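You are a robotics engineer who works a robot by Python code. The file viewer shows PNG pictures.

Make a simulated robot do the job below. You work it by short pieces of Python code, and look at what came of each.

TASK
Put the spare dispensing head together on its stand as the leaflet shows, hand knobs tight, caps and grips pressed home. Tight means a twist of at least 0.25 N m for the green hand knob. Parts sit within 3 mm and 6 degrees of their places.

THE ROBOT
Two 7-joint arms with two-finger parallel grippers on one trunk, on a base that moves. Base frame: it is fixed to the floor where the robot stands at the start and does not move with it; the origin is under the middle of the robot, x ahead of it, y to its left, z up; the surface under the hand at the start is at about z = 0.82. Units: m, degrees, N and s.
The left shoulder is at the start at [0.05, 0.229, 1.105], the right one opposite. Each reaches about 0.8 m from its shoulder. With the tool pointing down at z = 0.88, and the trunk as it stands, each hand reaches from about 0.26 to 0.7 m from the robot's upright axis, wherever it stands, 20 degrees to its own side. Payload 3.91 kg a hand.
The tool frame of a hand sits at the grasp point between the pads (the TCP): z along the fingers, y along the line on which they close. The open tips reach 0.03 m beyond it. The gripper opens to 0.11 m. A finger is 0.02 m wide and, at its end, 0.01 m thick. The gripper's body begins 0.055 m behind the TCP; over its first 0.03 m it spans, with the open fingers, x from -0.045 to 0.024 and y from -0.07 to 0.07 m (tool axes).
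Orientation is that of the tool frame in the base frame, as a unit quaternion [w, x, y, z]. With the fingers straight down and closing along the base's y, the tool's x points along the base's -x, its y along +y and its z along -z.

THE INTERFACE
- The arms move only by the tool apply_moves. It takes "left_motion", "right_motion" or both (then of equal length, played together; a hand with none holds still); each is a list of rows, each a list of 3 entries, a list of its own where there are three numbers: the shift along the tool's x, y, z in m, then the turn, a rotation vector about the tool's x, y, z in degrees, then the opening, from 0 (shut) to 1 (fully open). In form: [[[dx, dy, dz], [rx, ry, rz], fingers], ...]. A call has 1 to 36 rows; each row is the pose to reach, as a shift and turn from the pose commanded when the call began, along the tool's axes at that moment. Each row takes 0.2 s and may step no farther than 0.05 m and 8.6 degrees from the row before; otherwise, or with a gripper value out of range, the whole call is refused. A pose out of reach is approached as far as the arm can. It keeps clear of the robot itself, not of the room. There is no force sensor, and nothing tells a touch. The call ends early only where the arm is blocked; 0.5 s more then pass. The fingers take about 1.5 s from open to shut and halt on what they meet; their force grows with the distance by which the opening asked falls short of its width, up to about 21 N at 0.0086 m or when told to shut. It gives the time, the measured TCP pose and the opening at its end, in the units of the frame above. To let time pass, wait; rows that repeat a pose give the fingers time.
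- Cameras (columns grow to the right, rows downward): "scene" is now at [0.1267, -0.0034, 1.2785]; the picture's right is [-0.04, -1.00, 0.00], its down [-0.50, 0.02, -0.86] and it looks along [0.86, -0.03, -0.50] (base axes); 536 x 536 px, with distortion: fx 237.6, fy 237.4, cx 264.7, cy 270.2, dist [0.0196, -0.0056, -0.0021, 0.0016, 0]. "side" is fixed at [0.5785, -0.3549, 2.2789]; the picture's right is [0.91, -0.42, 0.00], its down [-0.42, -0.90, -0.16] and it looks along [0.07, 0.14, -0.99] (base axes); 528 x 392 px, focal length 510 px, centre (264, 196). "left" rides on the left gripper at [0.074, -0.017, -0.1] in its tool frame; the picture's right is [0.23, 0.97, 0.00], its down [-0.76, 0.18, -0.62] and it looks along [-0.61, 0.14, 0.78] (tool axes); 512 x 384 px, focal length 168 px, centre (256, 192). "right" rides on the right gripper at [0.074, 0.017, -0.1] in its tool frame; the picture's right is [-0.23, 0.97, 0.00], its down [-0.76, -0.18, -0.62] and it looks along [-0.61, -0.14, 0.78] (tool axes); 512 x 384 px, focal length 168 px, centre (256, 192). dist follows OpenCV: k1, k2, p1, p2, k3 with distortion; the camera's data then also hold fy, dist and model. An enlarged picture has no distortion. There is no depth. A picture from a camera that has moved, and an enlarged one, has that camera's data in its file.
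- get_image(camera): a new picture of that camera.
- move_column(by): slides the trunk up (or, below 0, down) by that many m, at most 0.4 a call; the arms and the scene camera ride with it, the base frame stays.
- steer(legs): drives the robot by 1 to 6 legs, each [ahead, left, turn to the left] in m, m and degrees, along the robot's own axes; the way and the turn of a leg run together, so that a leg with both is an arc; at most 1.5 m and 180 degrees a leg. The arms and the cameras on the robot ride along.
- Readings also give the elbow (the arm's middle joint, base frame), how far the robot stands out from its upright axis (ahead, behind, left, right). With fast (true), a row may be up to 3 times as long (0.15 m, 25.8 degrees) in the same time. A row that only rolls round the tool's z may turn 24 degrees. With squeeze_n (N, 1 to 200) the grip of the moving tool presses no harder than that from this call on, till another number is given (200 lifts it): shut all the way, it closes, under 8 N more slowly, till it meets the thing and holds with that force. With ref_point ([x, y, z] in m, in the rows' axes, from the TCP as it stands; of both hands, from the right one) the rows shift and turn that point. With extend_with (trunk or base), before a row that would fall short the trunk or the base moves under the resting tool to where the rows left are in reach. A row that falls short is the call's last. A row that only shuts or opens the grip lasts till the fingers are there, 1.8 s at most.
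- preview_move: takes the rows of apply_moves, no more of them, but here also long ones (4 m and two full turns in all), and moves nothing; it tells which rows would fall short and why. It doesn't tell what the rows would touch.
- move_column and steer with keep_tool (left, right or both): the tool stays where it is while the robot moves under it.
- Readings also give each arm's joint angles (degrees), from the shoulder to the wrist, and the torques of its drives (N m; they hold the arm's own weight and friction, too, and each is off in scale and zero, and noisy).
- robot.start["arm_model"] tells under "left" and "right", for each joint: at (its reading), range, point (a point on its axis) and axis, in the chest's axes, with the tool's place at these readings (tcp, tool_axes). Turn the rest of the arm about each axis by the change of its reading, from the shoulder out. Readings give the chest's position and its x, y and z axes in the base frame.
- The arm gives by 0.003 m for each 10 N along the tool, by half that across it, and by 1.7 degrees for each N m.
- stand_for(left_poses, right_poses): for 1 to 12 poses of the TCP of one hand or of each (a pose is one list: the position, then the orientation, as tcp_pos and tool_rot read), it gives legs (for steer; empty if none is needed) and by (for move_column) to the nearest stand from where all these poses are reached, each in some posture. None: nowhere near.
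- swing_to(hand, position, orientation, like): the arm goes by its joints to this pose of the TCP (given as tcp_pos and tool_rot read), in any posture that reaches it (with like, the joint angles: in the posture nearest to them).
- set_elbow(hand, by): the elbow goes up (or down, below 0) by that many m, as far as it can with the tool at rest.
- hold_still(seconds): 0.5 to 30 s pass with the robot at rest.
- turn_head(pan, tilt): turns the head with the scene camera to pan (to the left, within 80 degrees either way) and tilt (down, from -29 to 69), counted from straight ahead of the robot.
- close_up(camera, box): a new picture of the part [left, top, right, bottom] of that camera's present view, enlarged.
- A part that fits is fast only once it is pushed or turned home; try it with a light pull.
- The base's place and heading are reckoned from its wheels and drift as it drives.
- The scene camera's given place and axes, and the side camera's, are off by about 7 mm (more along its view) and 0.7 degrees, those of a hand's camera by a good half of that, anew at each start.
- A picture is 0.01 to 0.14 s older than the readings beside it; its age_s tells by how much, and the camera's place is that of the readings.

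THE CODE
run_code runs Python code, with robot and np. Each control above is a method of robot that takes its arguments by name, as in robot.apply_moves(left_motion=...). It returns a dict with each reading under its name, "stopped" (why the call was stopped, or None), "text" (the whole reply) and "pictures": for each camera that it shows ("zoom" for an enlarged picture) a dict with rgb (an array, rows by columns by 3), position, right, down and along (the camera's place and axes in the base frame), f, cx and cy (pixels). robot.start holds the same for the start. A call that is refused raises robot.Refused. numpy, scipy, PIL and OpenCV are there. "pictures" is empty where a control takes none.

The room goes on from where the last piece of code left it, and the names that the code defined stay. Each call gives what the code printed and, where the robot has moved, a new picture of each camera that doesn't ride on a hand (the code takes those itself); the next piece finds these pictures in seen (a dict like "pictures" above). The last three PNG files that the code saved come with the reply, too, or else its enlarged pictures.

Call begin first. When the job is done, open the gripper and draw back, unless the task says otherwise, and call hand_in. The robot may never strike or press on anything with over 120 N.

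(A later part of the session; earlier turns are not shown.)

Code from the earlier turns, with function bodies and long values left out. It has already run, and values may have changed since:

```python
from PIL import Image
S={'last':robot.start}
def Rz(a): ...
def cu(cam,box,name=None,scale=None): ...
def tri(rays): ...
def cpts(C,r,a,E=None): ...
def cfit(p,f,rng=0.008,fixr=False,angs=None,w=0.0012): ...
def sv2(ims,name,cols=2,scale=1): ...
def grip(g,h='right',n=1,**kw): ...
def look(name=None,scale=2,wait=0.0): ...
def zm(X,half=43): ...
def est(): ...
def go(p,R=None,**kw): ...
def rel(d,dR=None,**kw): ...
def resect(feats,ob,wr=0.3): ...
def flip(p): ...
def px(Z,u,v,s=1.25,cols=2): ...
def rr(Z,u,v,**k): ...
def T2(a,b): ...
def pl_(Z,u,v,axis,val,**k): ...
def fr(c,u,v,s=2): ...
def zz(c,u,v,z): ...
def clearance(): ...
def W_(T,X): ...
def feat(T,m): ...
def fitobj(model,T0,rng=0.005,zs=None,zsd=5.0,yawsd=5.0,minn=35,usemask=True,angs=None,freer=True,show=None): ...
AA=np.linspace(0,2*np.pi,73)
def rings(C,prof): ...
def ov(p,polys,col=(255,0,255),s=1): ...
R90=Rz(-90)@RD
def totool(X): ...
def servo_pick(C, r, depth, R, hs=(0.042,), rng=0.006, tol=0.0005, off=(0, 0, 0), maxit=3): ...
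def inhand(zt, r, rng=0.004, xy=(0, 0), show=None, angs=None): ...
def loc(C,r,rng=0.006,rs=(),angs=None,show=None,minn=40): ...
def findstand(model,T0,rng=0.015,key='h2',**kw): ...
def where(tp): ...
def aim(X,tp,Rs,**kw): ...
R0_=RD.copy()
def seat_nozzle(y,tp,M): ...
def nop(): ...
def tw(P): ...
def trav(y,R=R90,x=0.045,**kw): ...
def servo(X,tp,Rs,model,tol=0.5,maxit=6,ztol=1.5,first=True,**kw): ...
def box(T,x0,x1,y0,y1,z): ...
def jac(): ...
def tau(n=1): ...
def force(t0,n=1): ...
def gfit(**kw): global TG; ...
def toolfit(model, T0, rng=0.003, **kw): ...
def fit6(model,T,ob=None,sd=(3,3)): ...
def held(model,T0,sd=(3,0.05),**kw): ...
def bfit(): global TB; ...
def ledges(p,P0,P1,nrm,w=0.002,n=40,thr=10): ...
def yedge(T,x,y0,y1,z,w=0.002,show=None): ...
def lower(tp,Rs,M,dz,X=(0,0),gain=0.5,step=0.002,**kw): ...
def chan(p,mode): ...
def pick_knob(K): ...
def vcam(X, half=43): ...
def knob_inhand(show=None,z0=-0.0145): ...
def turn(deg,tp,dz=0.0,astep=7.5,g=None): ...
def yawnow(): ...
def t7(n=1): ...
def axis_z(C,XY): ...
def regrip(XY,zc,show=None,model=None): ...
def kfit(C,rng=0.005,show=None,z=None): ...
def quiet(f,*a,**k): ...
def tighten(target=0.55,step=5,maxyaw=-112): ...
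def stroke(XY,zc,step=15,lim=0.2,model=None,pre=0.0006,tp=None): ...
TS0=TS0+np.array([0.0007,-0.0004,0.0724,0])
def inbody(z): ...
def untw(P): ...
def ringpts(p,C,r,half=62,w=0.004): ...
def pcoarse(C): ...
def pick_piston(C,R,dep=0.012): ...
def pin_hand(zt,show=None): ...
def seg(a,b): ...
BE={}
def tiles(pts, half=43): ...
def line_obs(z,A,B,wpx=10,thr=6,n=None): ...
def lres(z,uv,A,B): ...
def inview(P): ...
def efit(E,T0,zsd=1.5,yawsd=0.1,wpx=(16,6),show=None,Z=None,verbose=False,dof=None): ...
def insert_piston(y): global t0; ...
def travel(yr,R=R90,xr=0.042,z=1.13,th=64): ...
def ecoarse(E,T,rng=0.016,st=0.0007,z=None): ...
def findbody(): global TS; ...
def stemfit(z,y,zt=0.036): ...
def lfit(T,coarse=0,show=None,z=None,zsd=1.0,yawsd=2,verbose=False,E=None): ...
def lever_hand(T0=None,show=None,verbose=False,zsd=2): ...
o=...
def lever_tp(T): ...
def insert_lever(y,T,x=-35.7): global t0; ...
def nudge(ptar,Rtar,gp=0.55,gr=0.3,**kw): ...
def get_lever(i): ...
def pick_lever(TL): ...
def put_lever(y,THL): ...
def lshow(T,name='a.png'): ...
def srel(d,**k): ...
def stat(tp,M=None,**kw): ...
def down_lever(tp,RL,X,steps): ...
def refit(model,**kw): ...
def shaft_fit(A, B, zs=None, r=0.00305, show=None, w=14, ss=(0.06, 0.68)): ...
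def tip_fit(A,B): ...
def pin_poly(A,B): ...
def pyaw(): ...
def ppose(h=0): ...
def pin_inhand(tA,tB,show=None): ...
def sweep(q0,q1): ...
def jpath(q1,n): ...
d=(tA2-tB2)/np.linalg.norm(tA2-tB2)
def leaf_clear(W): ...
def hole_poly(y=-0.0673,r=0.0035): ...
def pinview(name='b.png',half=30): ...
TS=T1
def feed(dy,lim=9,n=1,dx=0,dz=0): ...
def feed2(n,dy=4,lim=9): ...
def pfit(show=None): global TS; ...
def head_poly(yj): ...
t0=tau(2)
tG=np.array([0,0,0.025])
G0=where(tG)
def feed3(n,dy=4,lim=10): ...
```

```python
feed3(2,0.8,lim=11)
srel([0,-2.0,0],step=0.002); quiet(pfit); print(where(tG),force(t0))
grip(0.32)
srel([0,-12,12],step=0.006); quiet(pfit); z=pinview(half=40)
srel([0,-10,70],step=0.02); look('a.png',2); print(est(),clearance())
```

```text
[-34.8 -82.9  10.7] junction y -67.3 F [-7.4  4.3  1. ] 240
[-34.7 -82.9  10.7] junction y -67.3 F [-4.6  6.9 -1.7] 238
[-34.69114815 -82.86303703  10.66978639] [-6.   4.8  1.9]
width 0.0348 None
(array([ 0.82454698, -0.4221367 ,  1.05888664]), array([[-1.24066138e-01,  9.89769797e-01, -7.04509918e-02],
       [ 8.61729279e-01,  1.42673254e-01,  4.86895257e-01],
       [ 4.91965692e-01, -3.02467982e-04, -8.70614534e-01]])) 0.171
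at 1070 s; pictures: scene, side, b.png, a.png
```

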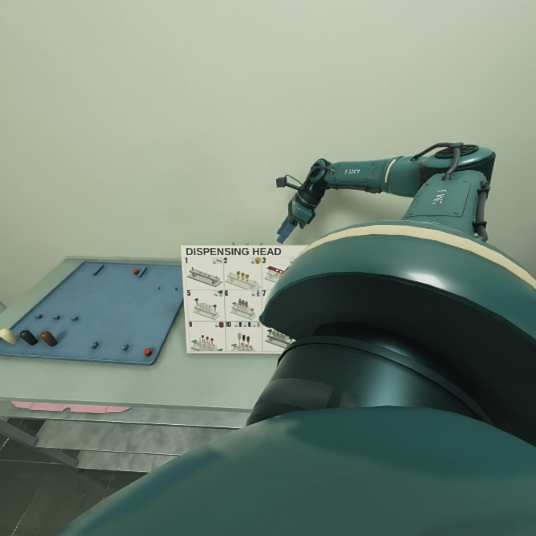

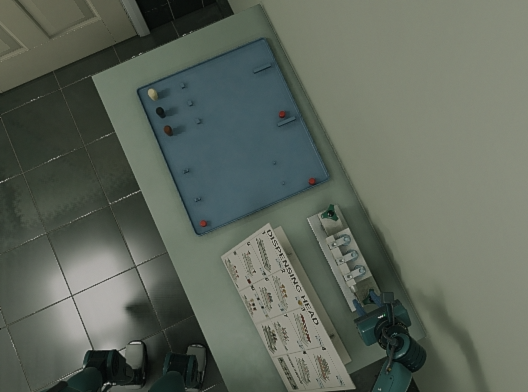

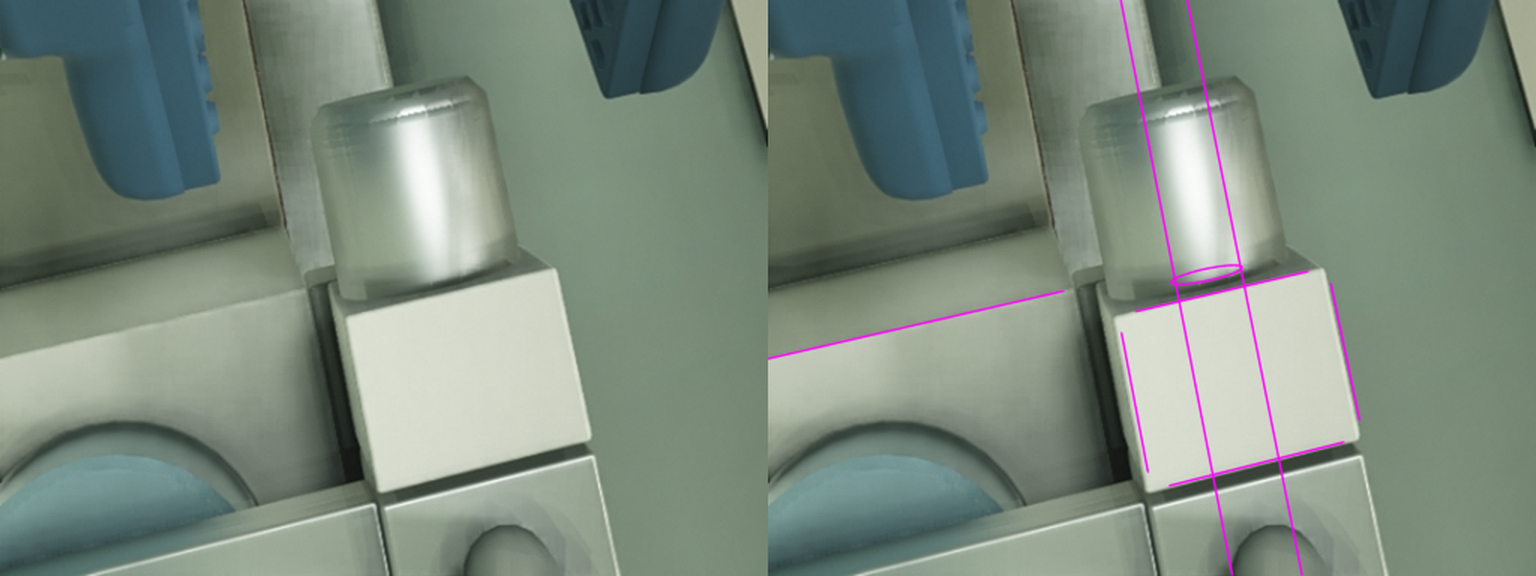

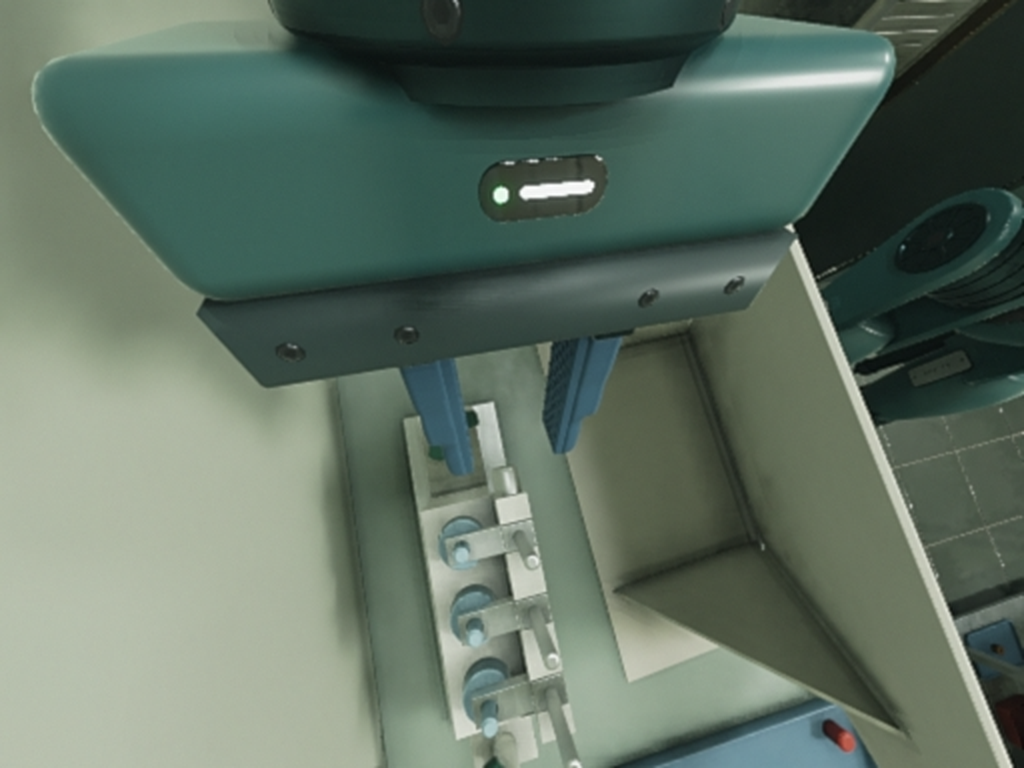

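```python
cu('scene',[180,320,270,356],'a.png')
```

```text
at 1070 s; pictures: a.png
```

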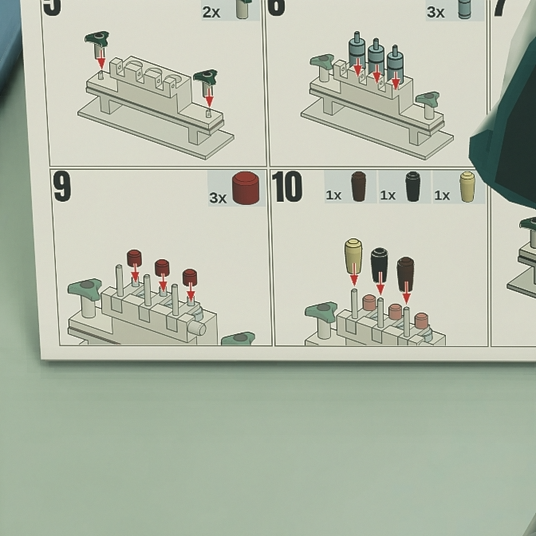

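```python
p,R=est(); go([p[0]-0.02,p[1],1.13],R90,quiet=False); print(S['last']['right_joint angles'],clearance())
```

```text
-> [ 804.5 -422.1 1130. ] err [-2.2  0.5  0.8] ang [ 0.2 -0.2 -0. ] w 0.0348 elb z 1.2777
[54.9, 94.0, -47.4, 78.9, -89.2, 97.6, -33.1] 0.211
at 1071 s; pictures: scene, side
```

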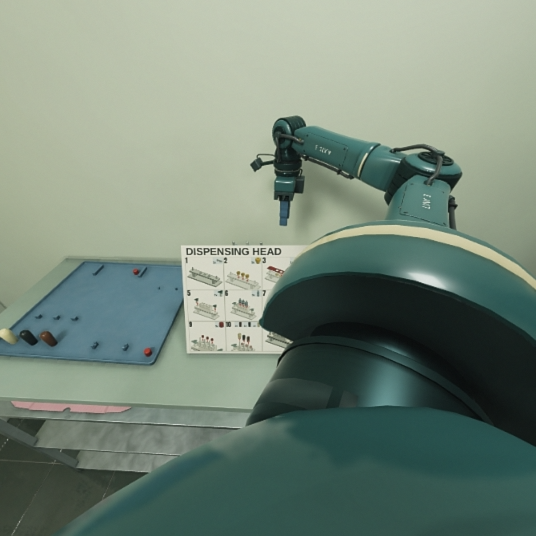

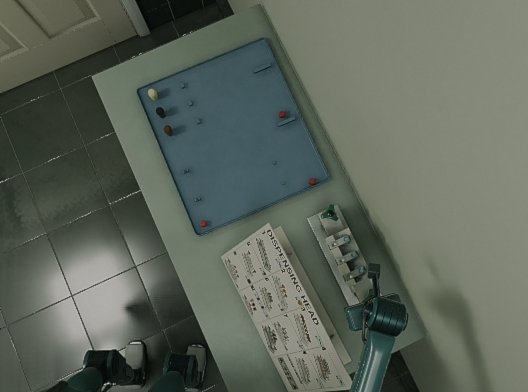

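```python
trav(0.08)
C1=tw([0.819,-0.14,0.844]); print(C1)
go([C1[0]-0.005,C1[1]+0.0,1.02],R90); print(clearance(),S['last']['right_joint angles'])
c=look('a.png',2)
z=zm(C1,30); Image.fromarray(ov(z,rings(C1,[(8.5,0),(8.5,-18)]))).save('b.png')
```

```text
robot [0.0227, 0.0679, 69.9] stop None
[ 0.81382196 -0.05419829  0.844     ]
-> [ 808.8  -54.2 1020. ] err [ 0.6 -0.4  1.4] ang [-0.2 -0.  -0. ] w 0.0348 elb z 1.292
0.19 [59.1, 104.0, -87.7, 52.6, -66.6, 73.0, -74.8]
at 1077 s; pictures: scene, side, a.png, b.png
```

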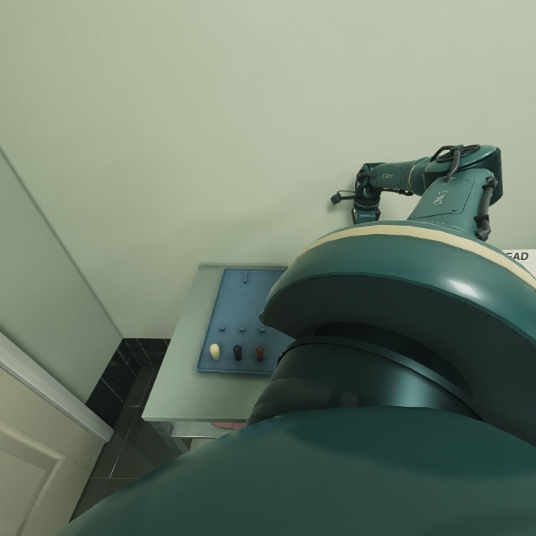

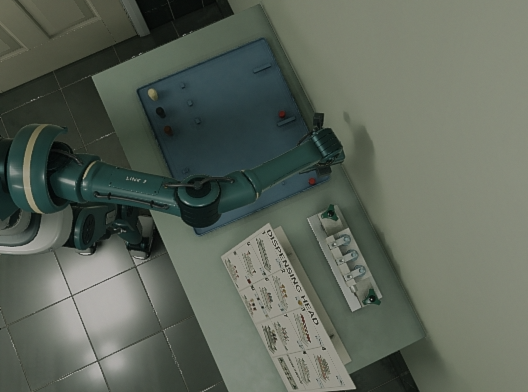

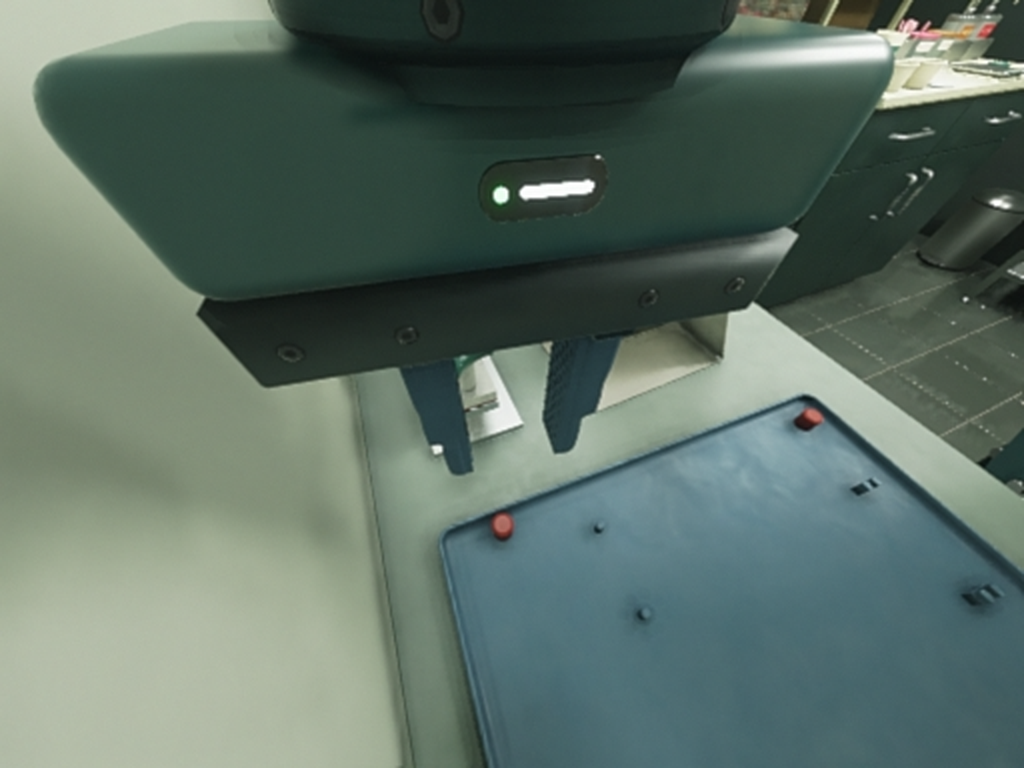

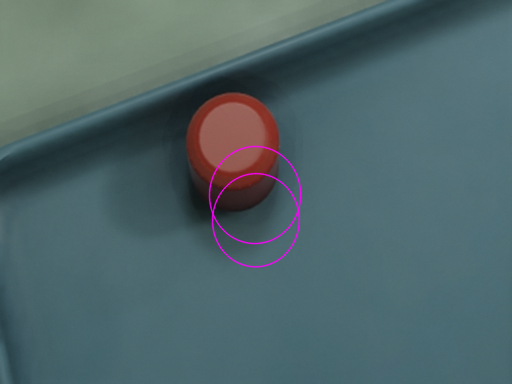

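```python
o,d=rr(z,232,137); C1=o+d*(0.844-o[2])/d[2]; print(C1)
RT=Rz(TS[3]-TS0[3]+3)@R90
grip(0.32)
Zs=[]
for off in ([0,0.02,0.085],[0.0,-0.045,0.085],[-0.05,0.0,0.085]):
    go(C1+off,RT,quiet=True); look(); Zs.append(zm(C1,30)); print(clearance())
sv2([ov(z,rings(C1,[(6.3,0),(8.5,-2),(8.5,-18)])) for z in Zs],'b.png',3)
```

```text
Traceback (most recent call last):
  File "code142", line 1, in <module>
    o,d=rr(z,232,137); C1=o+d*(0.844-o[2])/d[2]; print(C1)
        ~~^^^^^^^^^^^
  File "code23", line 6, in rr
    def rr(Z,u,v,**k): return ray(*px(Z,u,v,**k))
                              ~~~^^^^^^^^^^^^^^^^
  File "code5", line 6, in ray
    else: xy=[(u-p['cx'])/p['f'],(v-p['cy'])/p['f']]
                 ~^^^^^^
IndexError: only integers, slices (`:`), ellipsis (`...`), numpy.newaxis (`None`) and integer or boolean arrays are valid indices
at 1077 s; pictures: none, as the robot has not moved
```

```python
o,d=rr([z],232,137); C1=o+d*(0.844-o[2])/d[2]; print(C1)
RT=Rz(TS[3]-TS0[3]+3)@R90
Zs=[]
for off in ([0,0.02,0.085],[0.0,-0.035,0.085],[-0.05,0.0,0.085]):
    go(C1+off,RT,quiet=True); look(); Zs.append(zm(C1,30)); print(clearance())
sv2([ov(z,rings(C1,[(6.3,0),(8.5,-2),(8.5,-18)])) for z in Zs],'b.png',3)
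```

```text
[ 0.8234529  -0.07223446  0.844     ]
0.157
0.131
0.132
at 1080 s; pictures: scene, side, b.png
```

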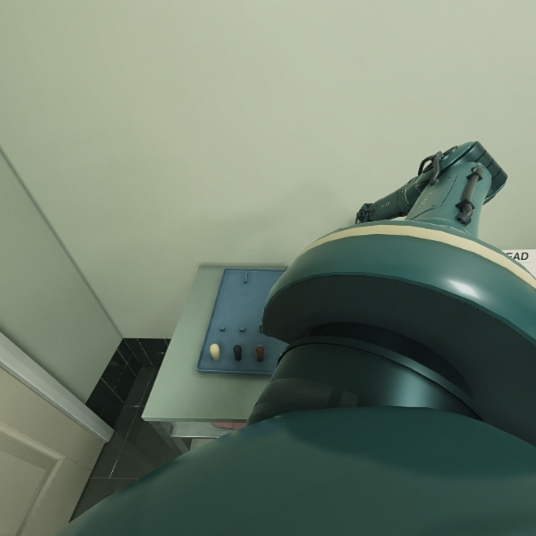

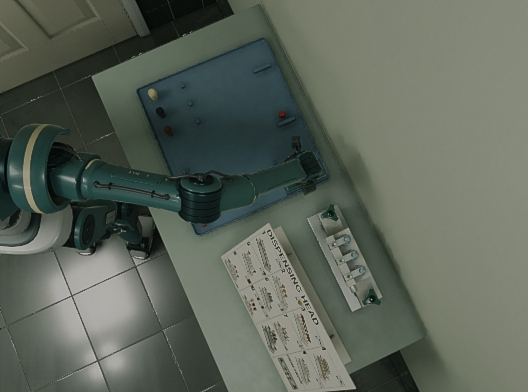

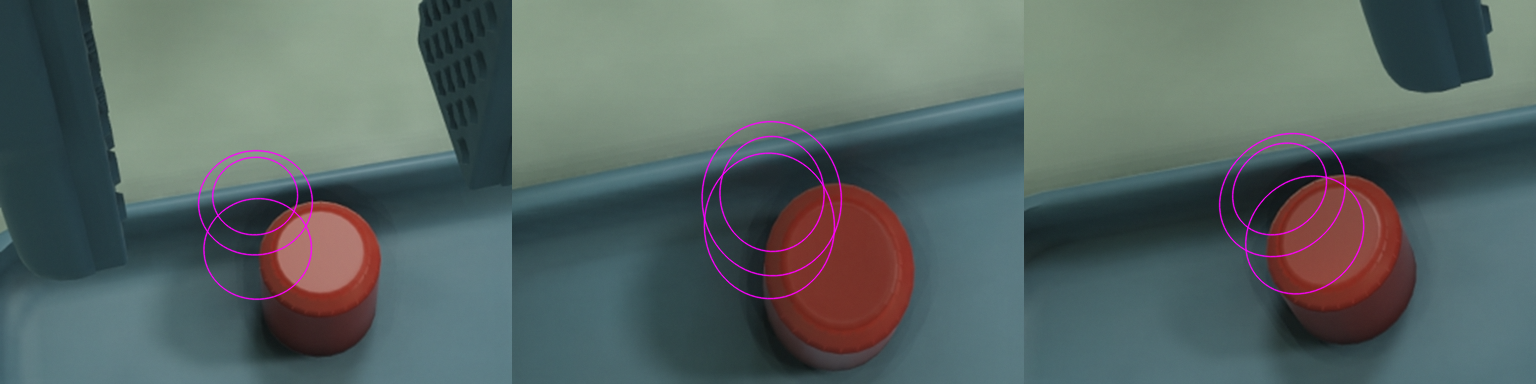

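```python
k=dict(s=1,cols=3)
X,e=tri([rr(Zs,320,251,**k),rr(Zs,840,264,**k),rr(Zs,1333,236,**k)]); print(X,e)
for z in Zs:
    g,uv,n=cfit(z,[*X,0.0063],0.002); print((g*1000).round(2) if g is not None else None,n)
C1=X.copy()
sv2([ov(z,rings(C1,[(6.3,0),(8.7,-2.2),(8.7,-17)])) for z in Zs],'b.png',3)
```

```text
[ 0.81531575 -0.06443658  0.84323605] [1.41, 0.57, 1.18]
[814.3  -63.26 843.24   6.31] 90
[815.74 -64.59 843.24   6.44] 79
[815.93 -65.69 843.24   6.47] 88
at 1080 s; pictures: b.png
```

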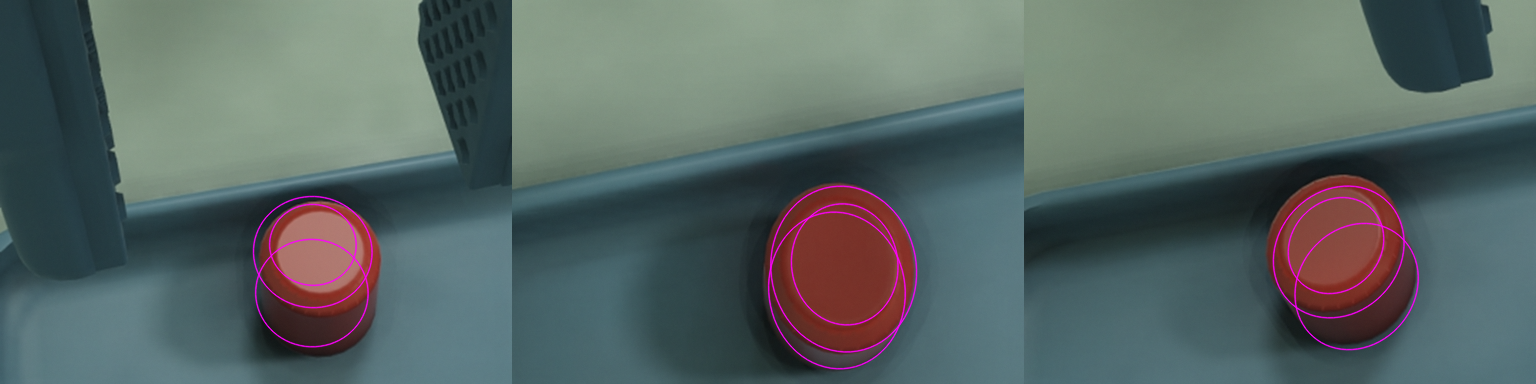

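```python
C1=np.array([0.8153,-0.0645,0.844])
C1=servo_pick(C1,0.0064,0.018,RT,hs=(0.05,)); print(clearance())
z=zm(C1,40); Image.fromarray(ov(z,rings(C1,[(6.3,0),(8.8,-2.2),(8.8,-17.5)]))).save('b.png')
```

```text
loc [815.38 -64.31 844.     6.3 ] 90
 loc [814.56 -65.28 844.     6.35] 90
  resid [ 0.63 -2.71 -1.22]
 loc [814.3  -63.78 844.     6.32] 90
  resid [-1.6   0.38 -0.83]
 loc [816.17 -63.91 844.     6.25] 86
  resid [-0.03  1.58  1.55]
0.135
at 1083 s; pictures: scene, side, b.png
```

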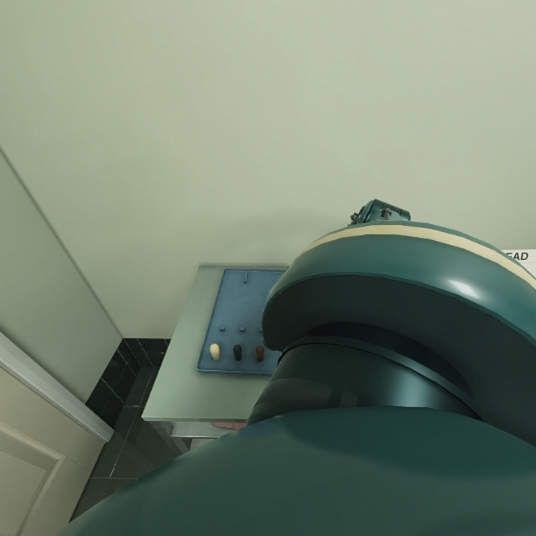

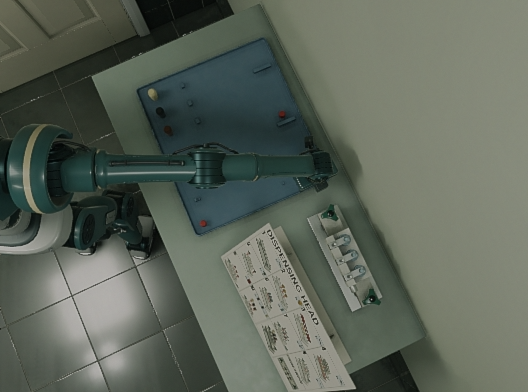

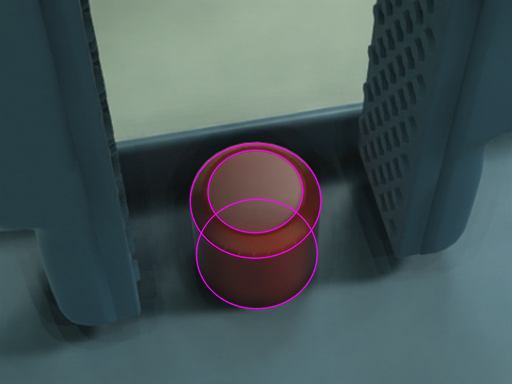

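```python
print(S['last']['right_joint angles'])
p,R=est(); tC=R.T@(C1-p); print(tC)
grip(0.0); look(); g=inhand(0.0175,0.00635,show='a.png')
rel([0,0,0.03],step=0.008,quiet=True); rel([-0.03,0.01,0.06],quiet=True); look(); g=inhand(0.0175,0.00635)
z=S['z']
def tring(g,prof): return [cpts(np.array(g[:3])+[0,0,d/1000],np.full(73,r/1000),AA) for r,d in prof]
CAPP=[(6.35,0),(8.8,2.2),(8.8,17.5)]
Image.fromarray(ov(z,tring(g,CAPP))).save('b.png'); print(S['last']['right_gripper_width'])
```

```text
[37.0, 79.1, -114.0, 24.4, -15.8, 57.2, -107.0]
[0.0015849  0.00010327 0.01645064]
width 0.0173 None
 in hand [ 0.97 -0.25 17.5   6.29] 62
 in hand [ 1.01 -0.22 17.5   6.29] 75
0.0173
at 1086 s; pictures: scene, side, a.png, b.png
```

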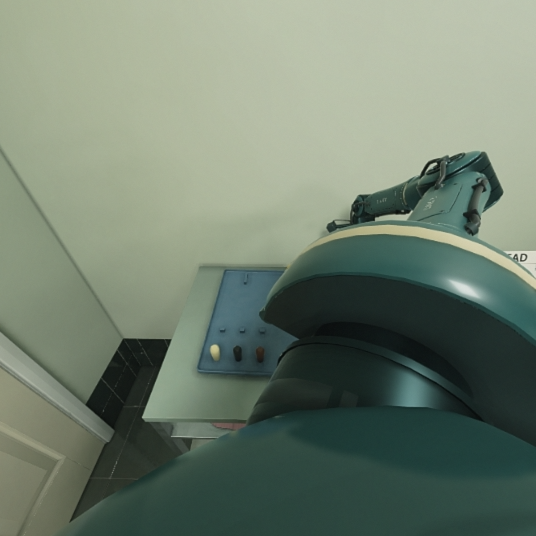

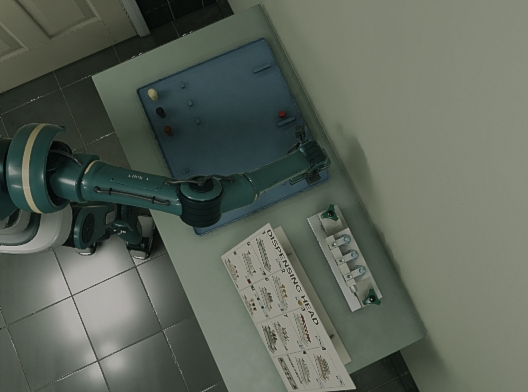

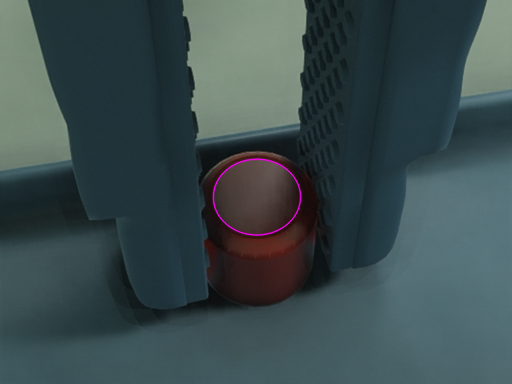

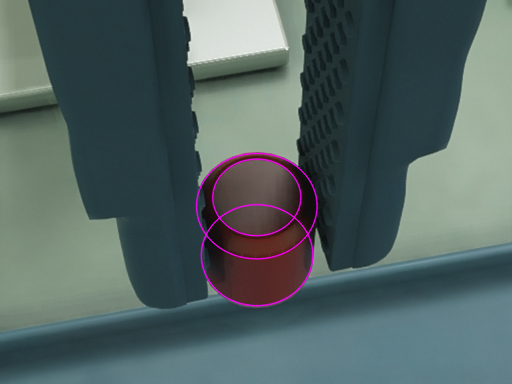

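```python
tC=np.array([0.0012,-0.0002,0.0172]); 
trav(-0.31,R90)
print(S['last']['right_joint angles'],clearance())
aim([-0.0,0.0436,0.125],tC+[0,0,0.0175],R0_); print(S['last']['right_joint angles'],clearance())
look('a.png',2); T=ecoarse(BE,TS,rng=0.02); T=efit(BE,T,yawsd=1.5); T=efit(BE,T,yawsd=1.5,wpx=(6,),show='b.png')
```

```text
robot [0.0757, -0.3175, 70.8] stop None
[51.4, 115.2, -64.6, 74.3, -72.5, 84.6, -58.3] 0.247
-> [ 837.4 -260.5 1108. ] err [-2.5 -1.   1.9] ang [ 0.1 -0.1  0. ] w 0.0173 elb z 1.2844
[49.0, 95.5, -47.9, 64.7, -87.2, 92.4, -146.5] 0.206
 coarse -3.9 11.5 22.2
 efit [ 838.47 -291.81  948.97    8.91] inl 234/303
 efit [ 838.47 -291.8   949.02    8.93] inl 233/300
at 1093 s; pictures: scene, side, a.png, b.png
```

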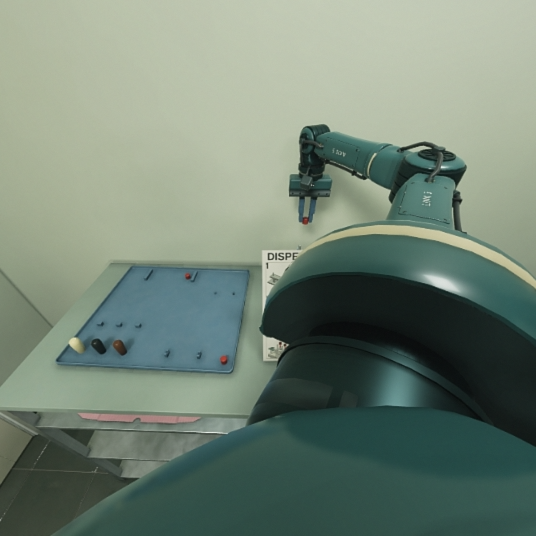

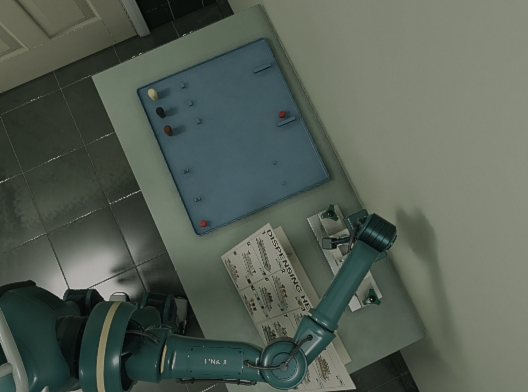

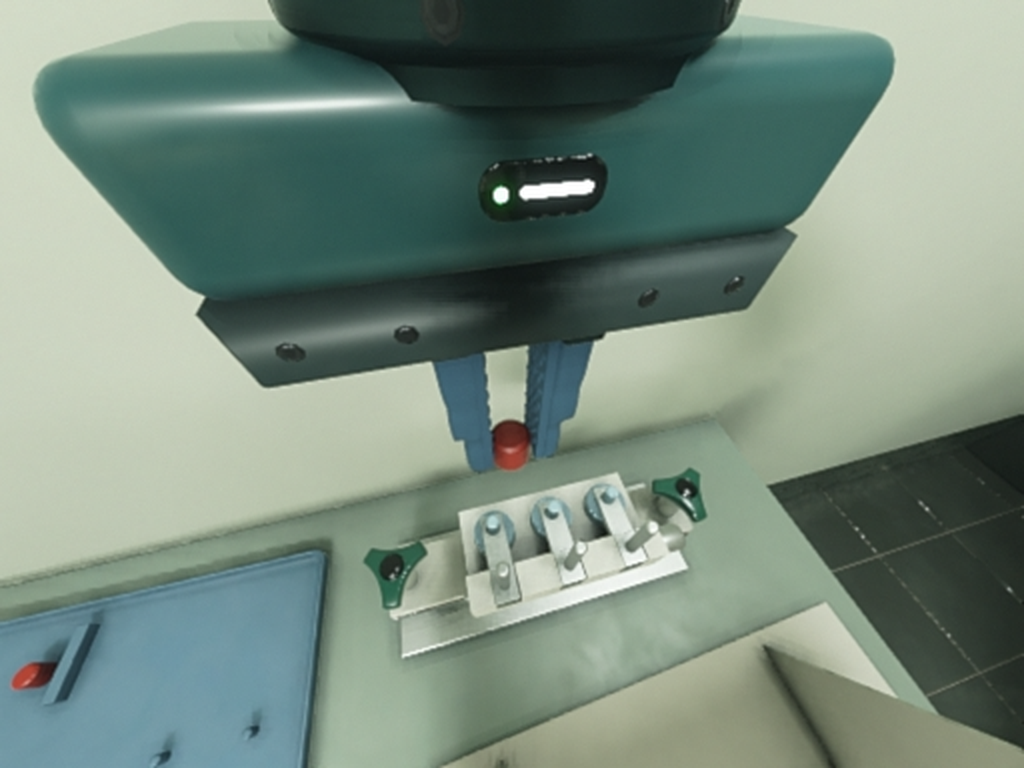

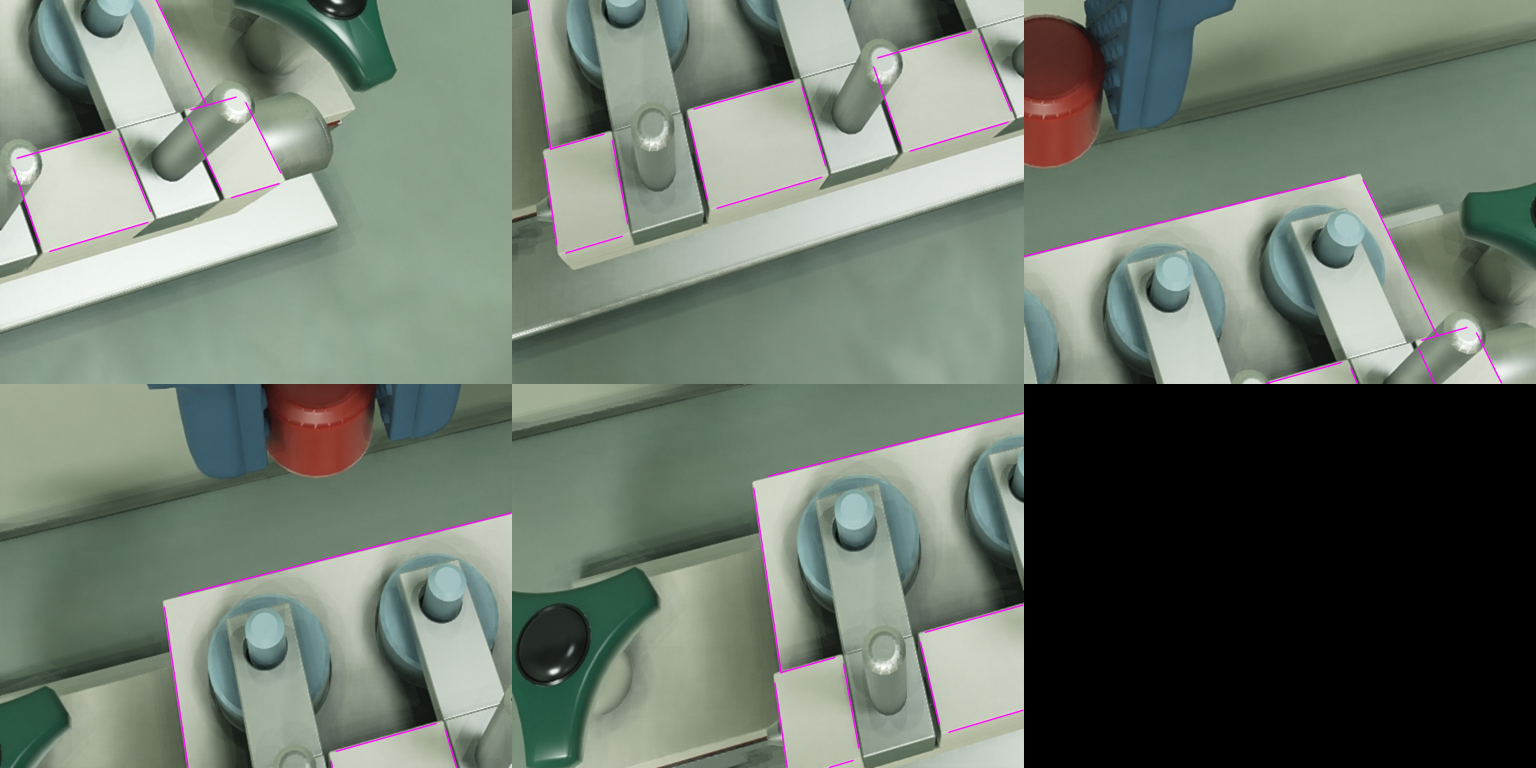

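```python
TS=T; tb=tC+[0,0,0.0175]
servo([-0.0003,0.0436,0.048],tb,R0_,BE,tol=0.6,maxit=3,yawsd=0.3)
def stem(yb,show=None,zt=0.036,r=0.0046):
    z=inbody(zm(W_(TS,[0,yb,zt]),30))
    g,uv,n=cfit(z,[0,yb,zt-0.0015,r],0.003); print(' stem',None if g is None else (g*1000).round(2),n)
    w=where(tb)/1000
    if show: sv2([np.asarray(z['rgb'])[::-1,::-1],ov(z,rings([0,yb,zt],[(3.2,0),(4.6,-1.5),(4.6,-16.4)])+rings(w,[(8.8,0)]))],show,2)
    return g
stem(0.0436,'b.png'); look('a.png',2); print(clearance())
```

```text
efit [ 838.83 -291.28  949.27    8.81] inl 274/335
  off [1.02 1.72 0.5 ] [0.26 0.03 0.27]
 efit [ 839.62 -292.12  949.72    8.69] inl 265/325
  off [-0.54  0.43 -0.51] [0.1  0.04 0.27]
 stem [ 2.13 46.23 34.5   4.57] 26
0.166
at 1095 s; pictures: scene, side, b.png, a.png
```

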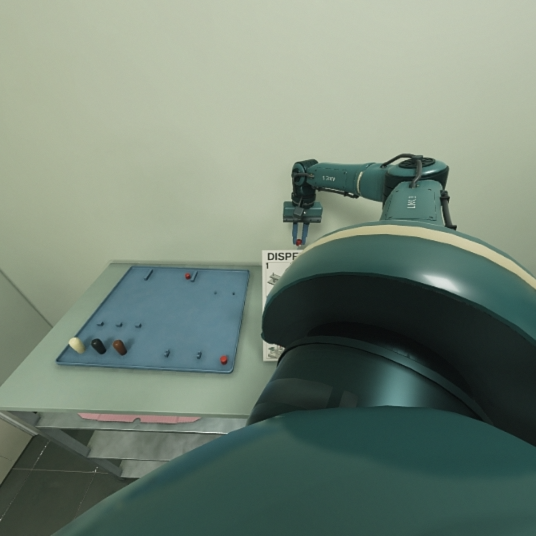

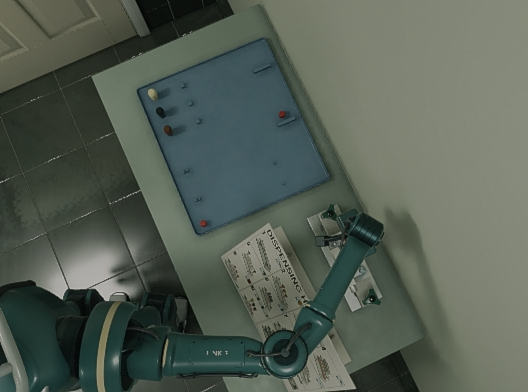

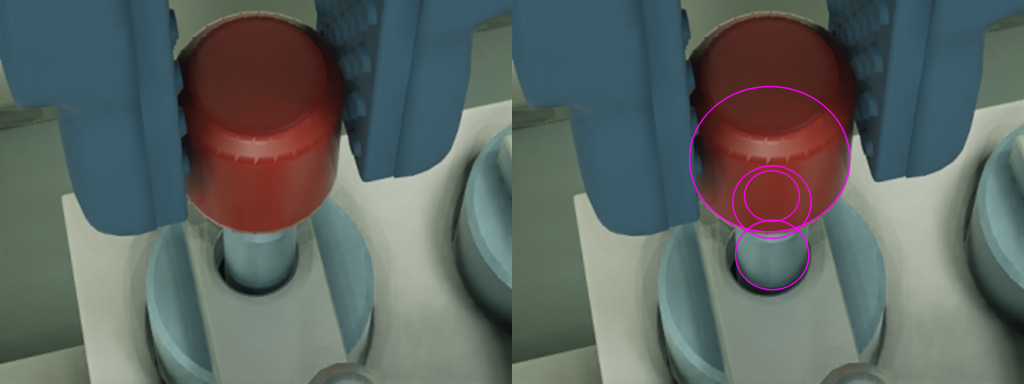

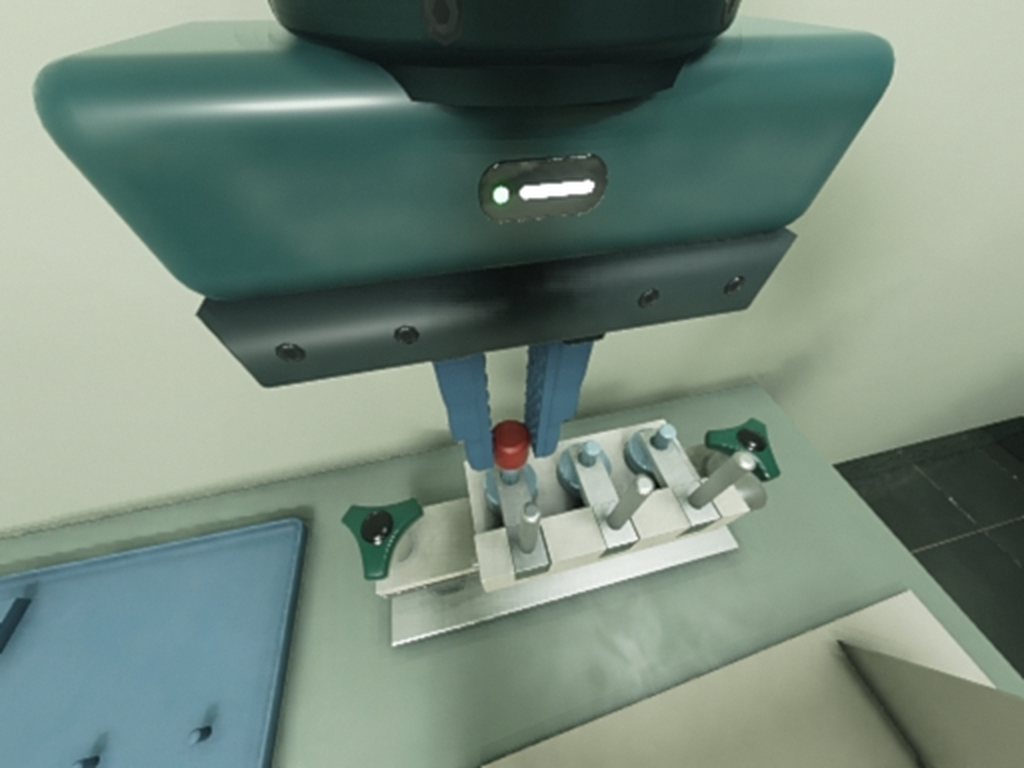

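```python
srel([0,0,25]); refit(BE,yawsd=0.3)
ims=[]
ST={}
for yb in (0.0436,0,-0.0436):
    z=inbody(zm(W_(TS,[0,yb,0.030]),25))
    g,uv,n=cfit(z,[0,yb,0.036,0.0032],0.002,w=0.0008); print((g*1000).round(2),n)
    g2,uv,n=cfit(z,[0,yb,0.0345,0.0046],0.002,w=0.0008); print((g2*1000).round(2),n)
    ims.append(ov(z,rings(g[:3],[(g[3]*1000,0),(4.6,-1.5),(4.6,-16.4)]))); ST[yb]=g
    ims.append(np.asarray(z['rgb'])[::-1,::-1])
sv2(ims[0::2]+ims[1::2],'b.png',3)
```

```text
efit [ 837.85 -290.97  949.24    8.84] inl 261/331
[-0.52 43.67 36.    2.94] 53
[-0.52 43.67 34.5   4.41] 88
[-1.74  1.45 36.    3.81] 36
[-0.64  0.58 34.5   4.41] 83
[ -0.86 -42.81  36.     3.29] 48
[ -0.69 -42.47  34.5    4.4 ] 80
at 1096 s; pictures: scene, side, b.png
```

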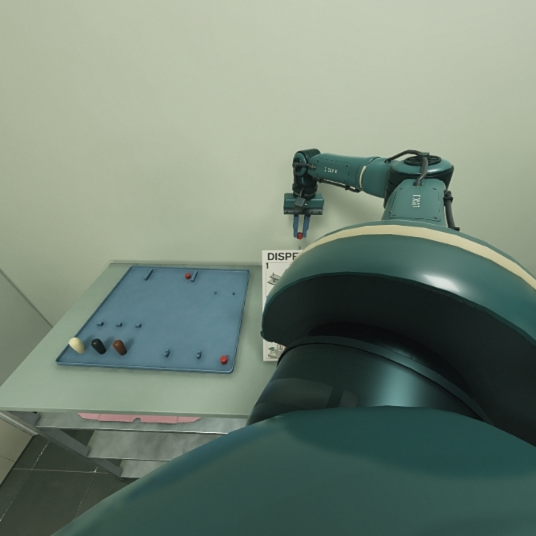

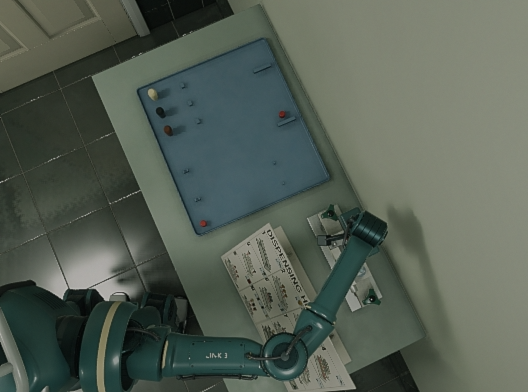

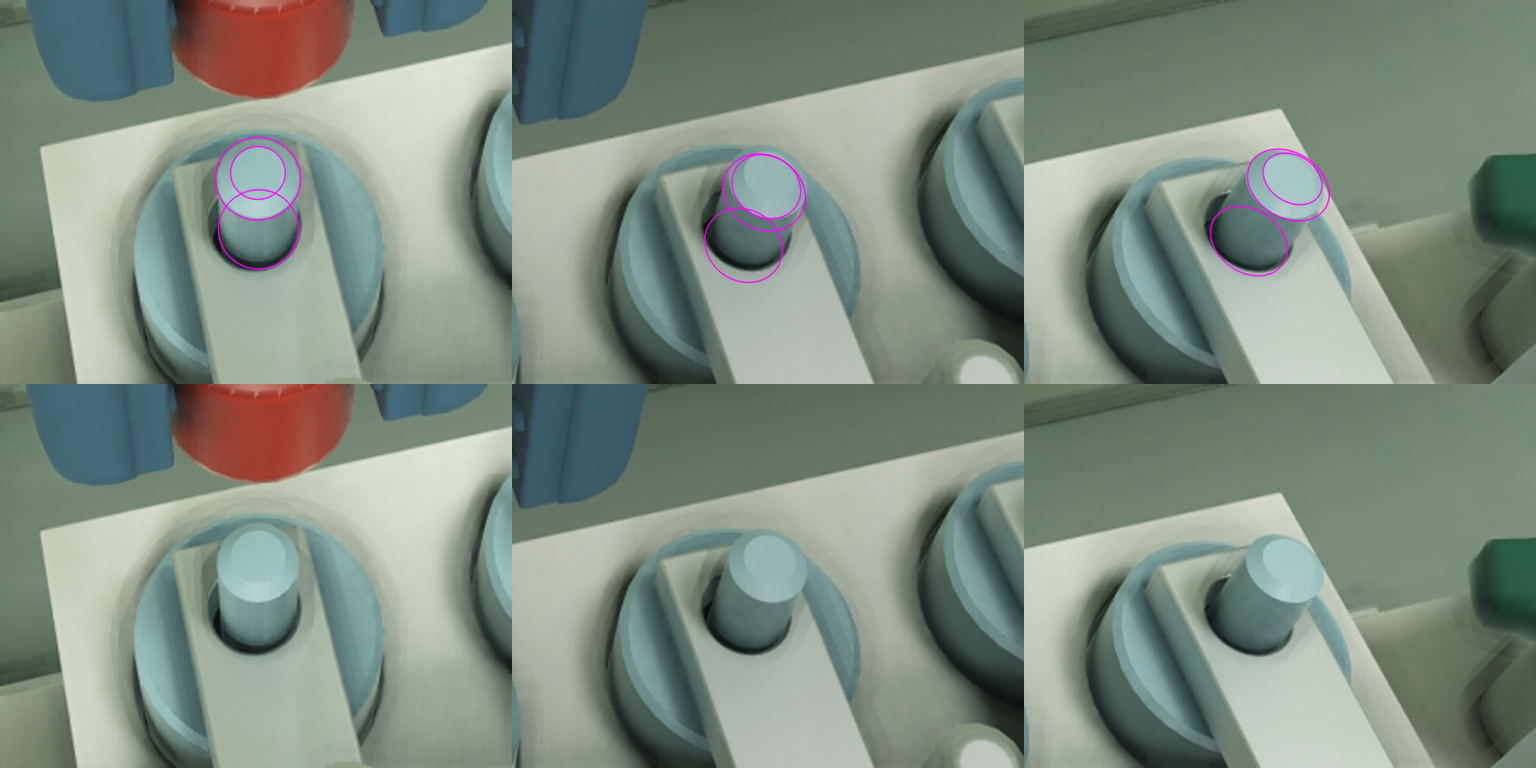

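```python
servo([0.0,0.0435,0.040],tb,R0_,BE,tol=0.5,maxit=4,yawsd=0.3)
t0=tau(2)
for i in range(5):
    f=quiet(lower,tb,R0_,BE,0.002,X=(0,43.5),yawsd=0.3)
    if f[2]<-8: break
def capview(yb,name='b.png'):
    z=inbody(zm(W_(TS,[0,yb,0.032]),34)); w=where(tb)/1000
    sv2([np.asarray(z['rgb'])[::-1,::-1],ov(z,rings(w,[(8.8,0),(6.35,17.5)])+rings([0,yb,0.0196],[(4.5,0)]))],name,2)
capview(0.0436)
```

```text
efit [ 837.96 -293.02  949.15    8.72] inl 300/335
  off [-1.39 -2.92 -0.71] [-0.3   0.03 -0.28]
 efit [ 838.64 -290.57  949.74    8.9 ] inl 266/329
  off [-0.9   0.26  0.32] [-0.41  0.04 -0.22]
 efit [ 838.19 -292.32  948.66    8.88] inl 258/347
  off [ 0.17  0.07 -0.46] [0.19 0.03 0.21]
at 1102 s; pictures: scene, side, b.png
```

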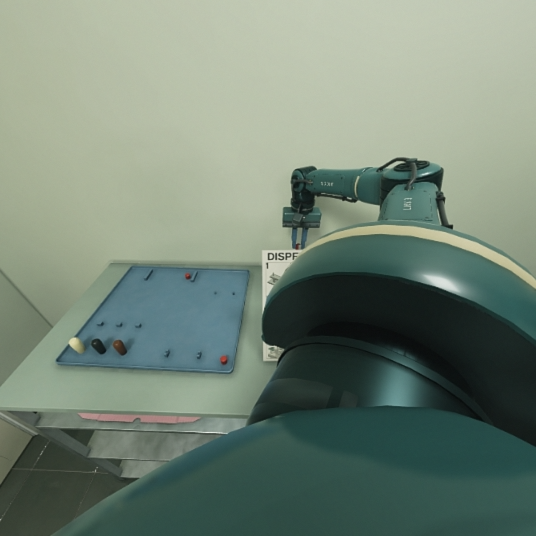

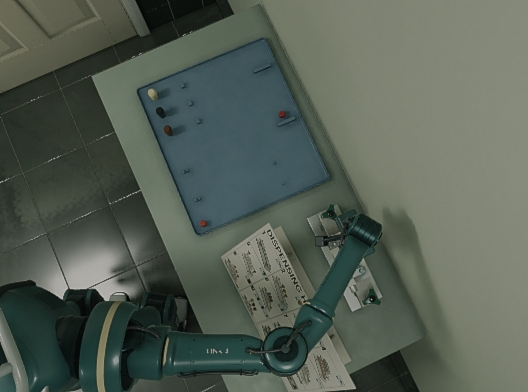

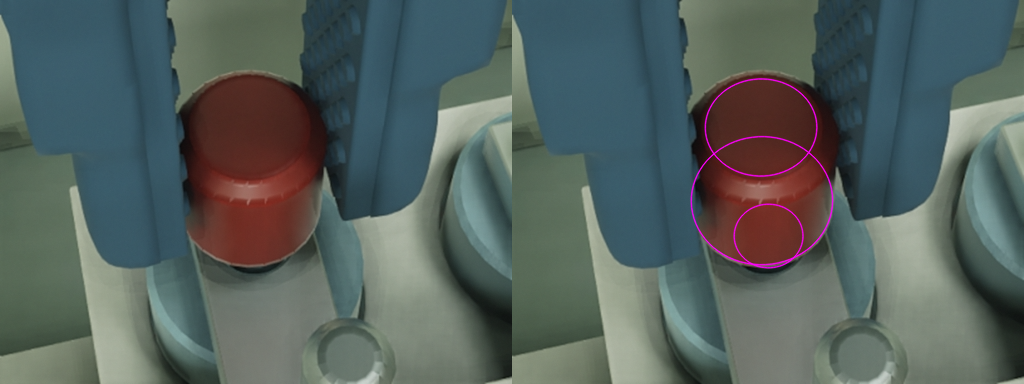

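```python
print(where(tb),force(t0))
def low(tp,dz,X,Rs=R0_,gain=0.4):
    w=where(tp); srel([np.clip((X[0]-w[0])*gain,-.5,.5),np.clip((X[1]-w[1])*gain,-.5,.5),-dz],step=0.002); quiet(refit,BE,yawsd=0.3); f=force(t0)
    print('  at',where(tp).round(2),'F',f,S['inl']); return f
for i in range(6):
    f=low(tb,2,(0,43.5))
    if f[2]<-10: break
capview(0.0436)
```

```text
[ 0.23244741 44.38128061 29.80842464] [-1.8 -1.7  0.9]
  at [-0.95 44.46 28.46] F [-3.9 -2.3  2. ] 258
  at [-0.69 43.23 27.74] F [-1.8 -2.1  0.8] 292
  at [ 0.22 42.85 25.34] F [-3.3 -2.   1. ] 308
  at [-3.000e-02  4.376e+01  2.332e+01] F [ 2.   0.4 -0.4] 309
  at [-0.68 43.85 21.05] F [-3.1 -2.1  1.9] 309
  at [ 0.08 43.43 20.09] F [ 0.4  0.5 -1.7] 296
at 1106 s; pictures: scene, side, b.png
```

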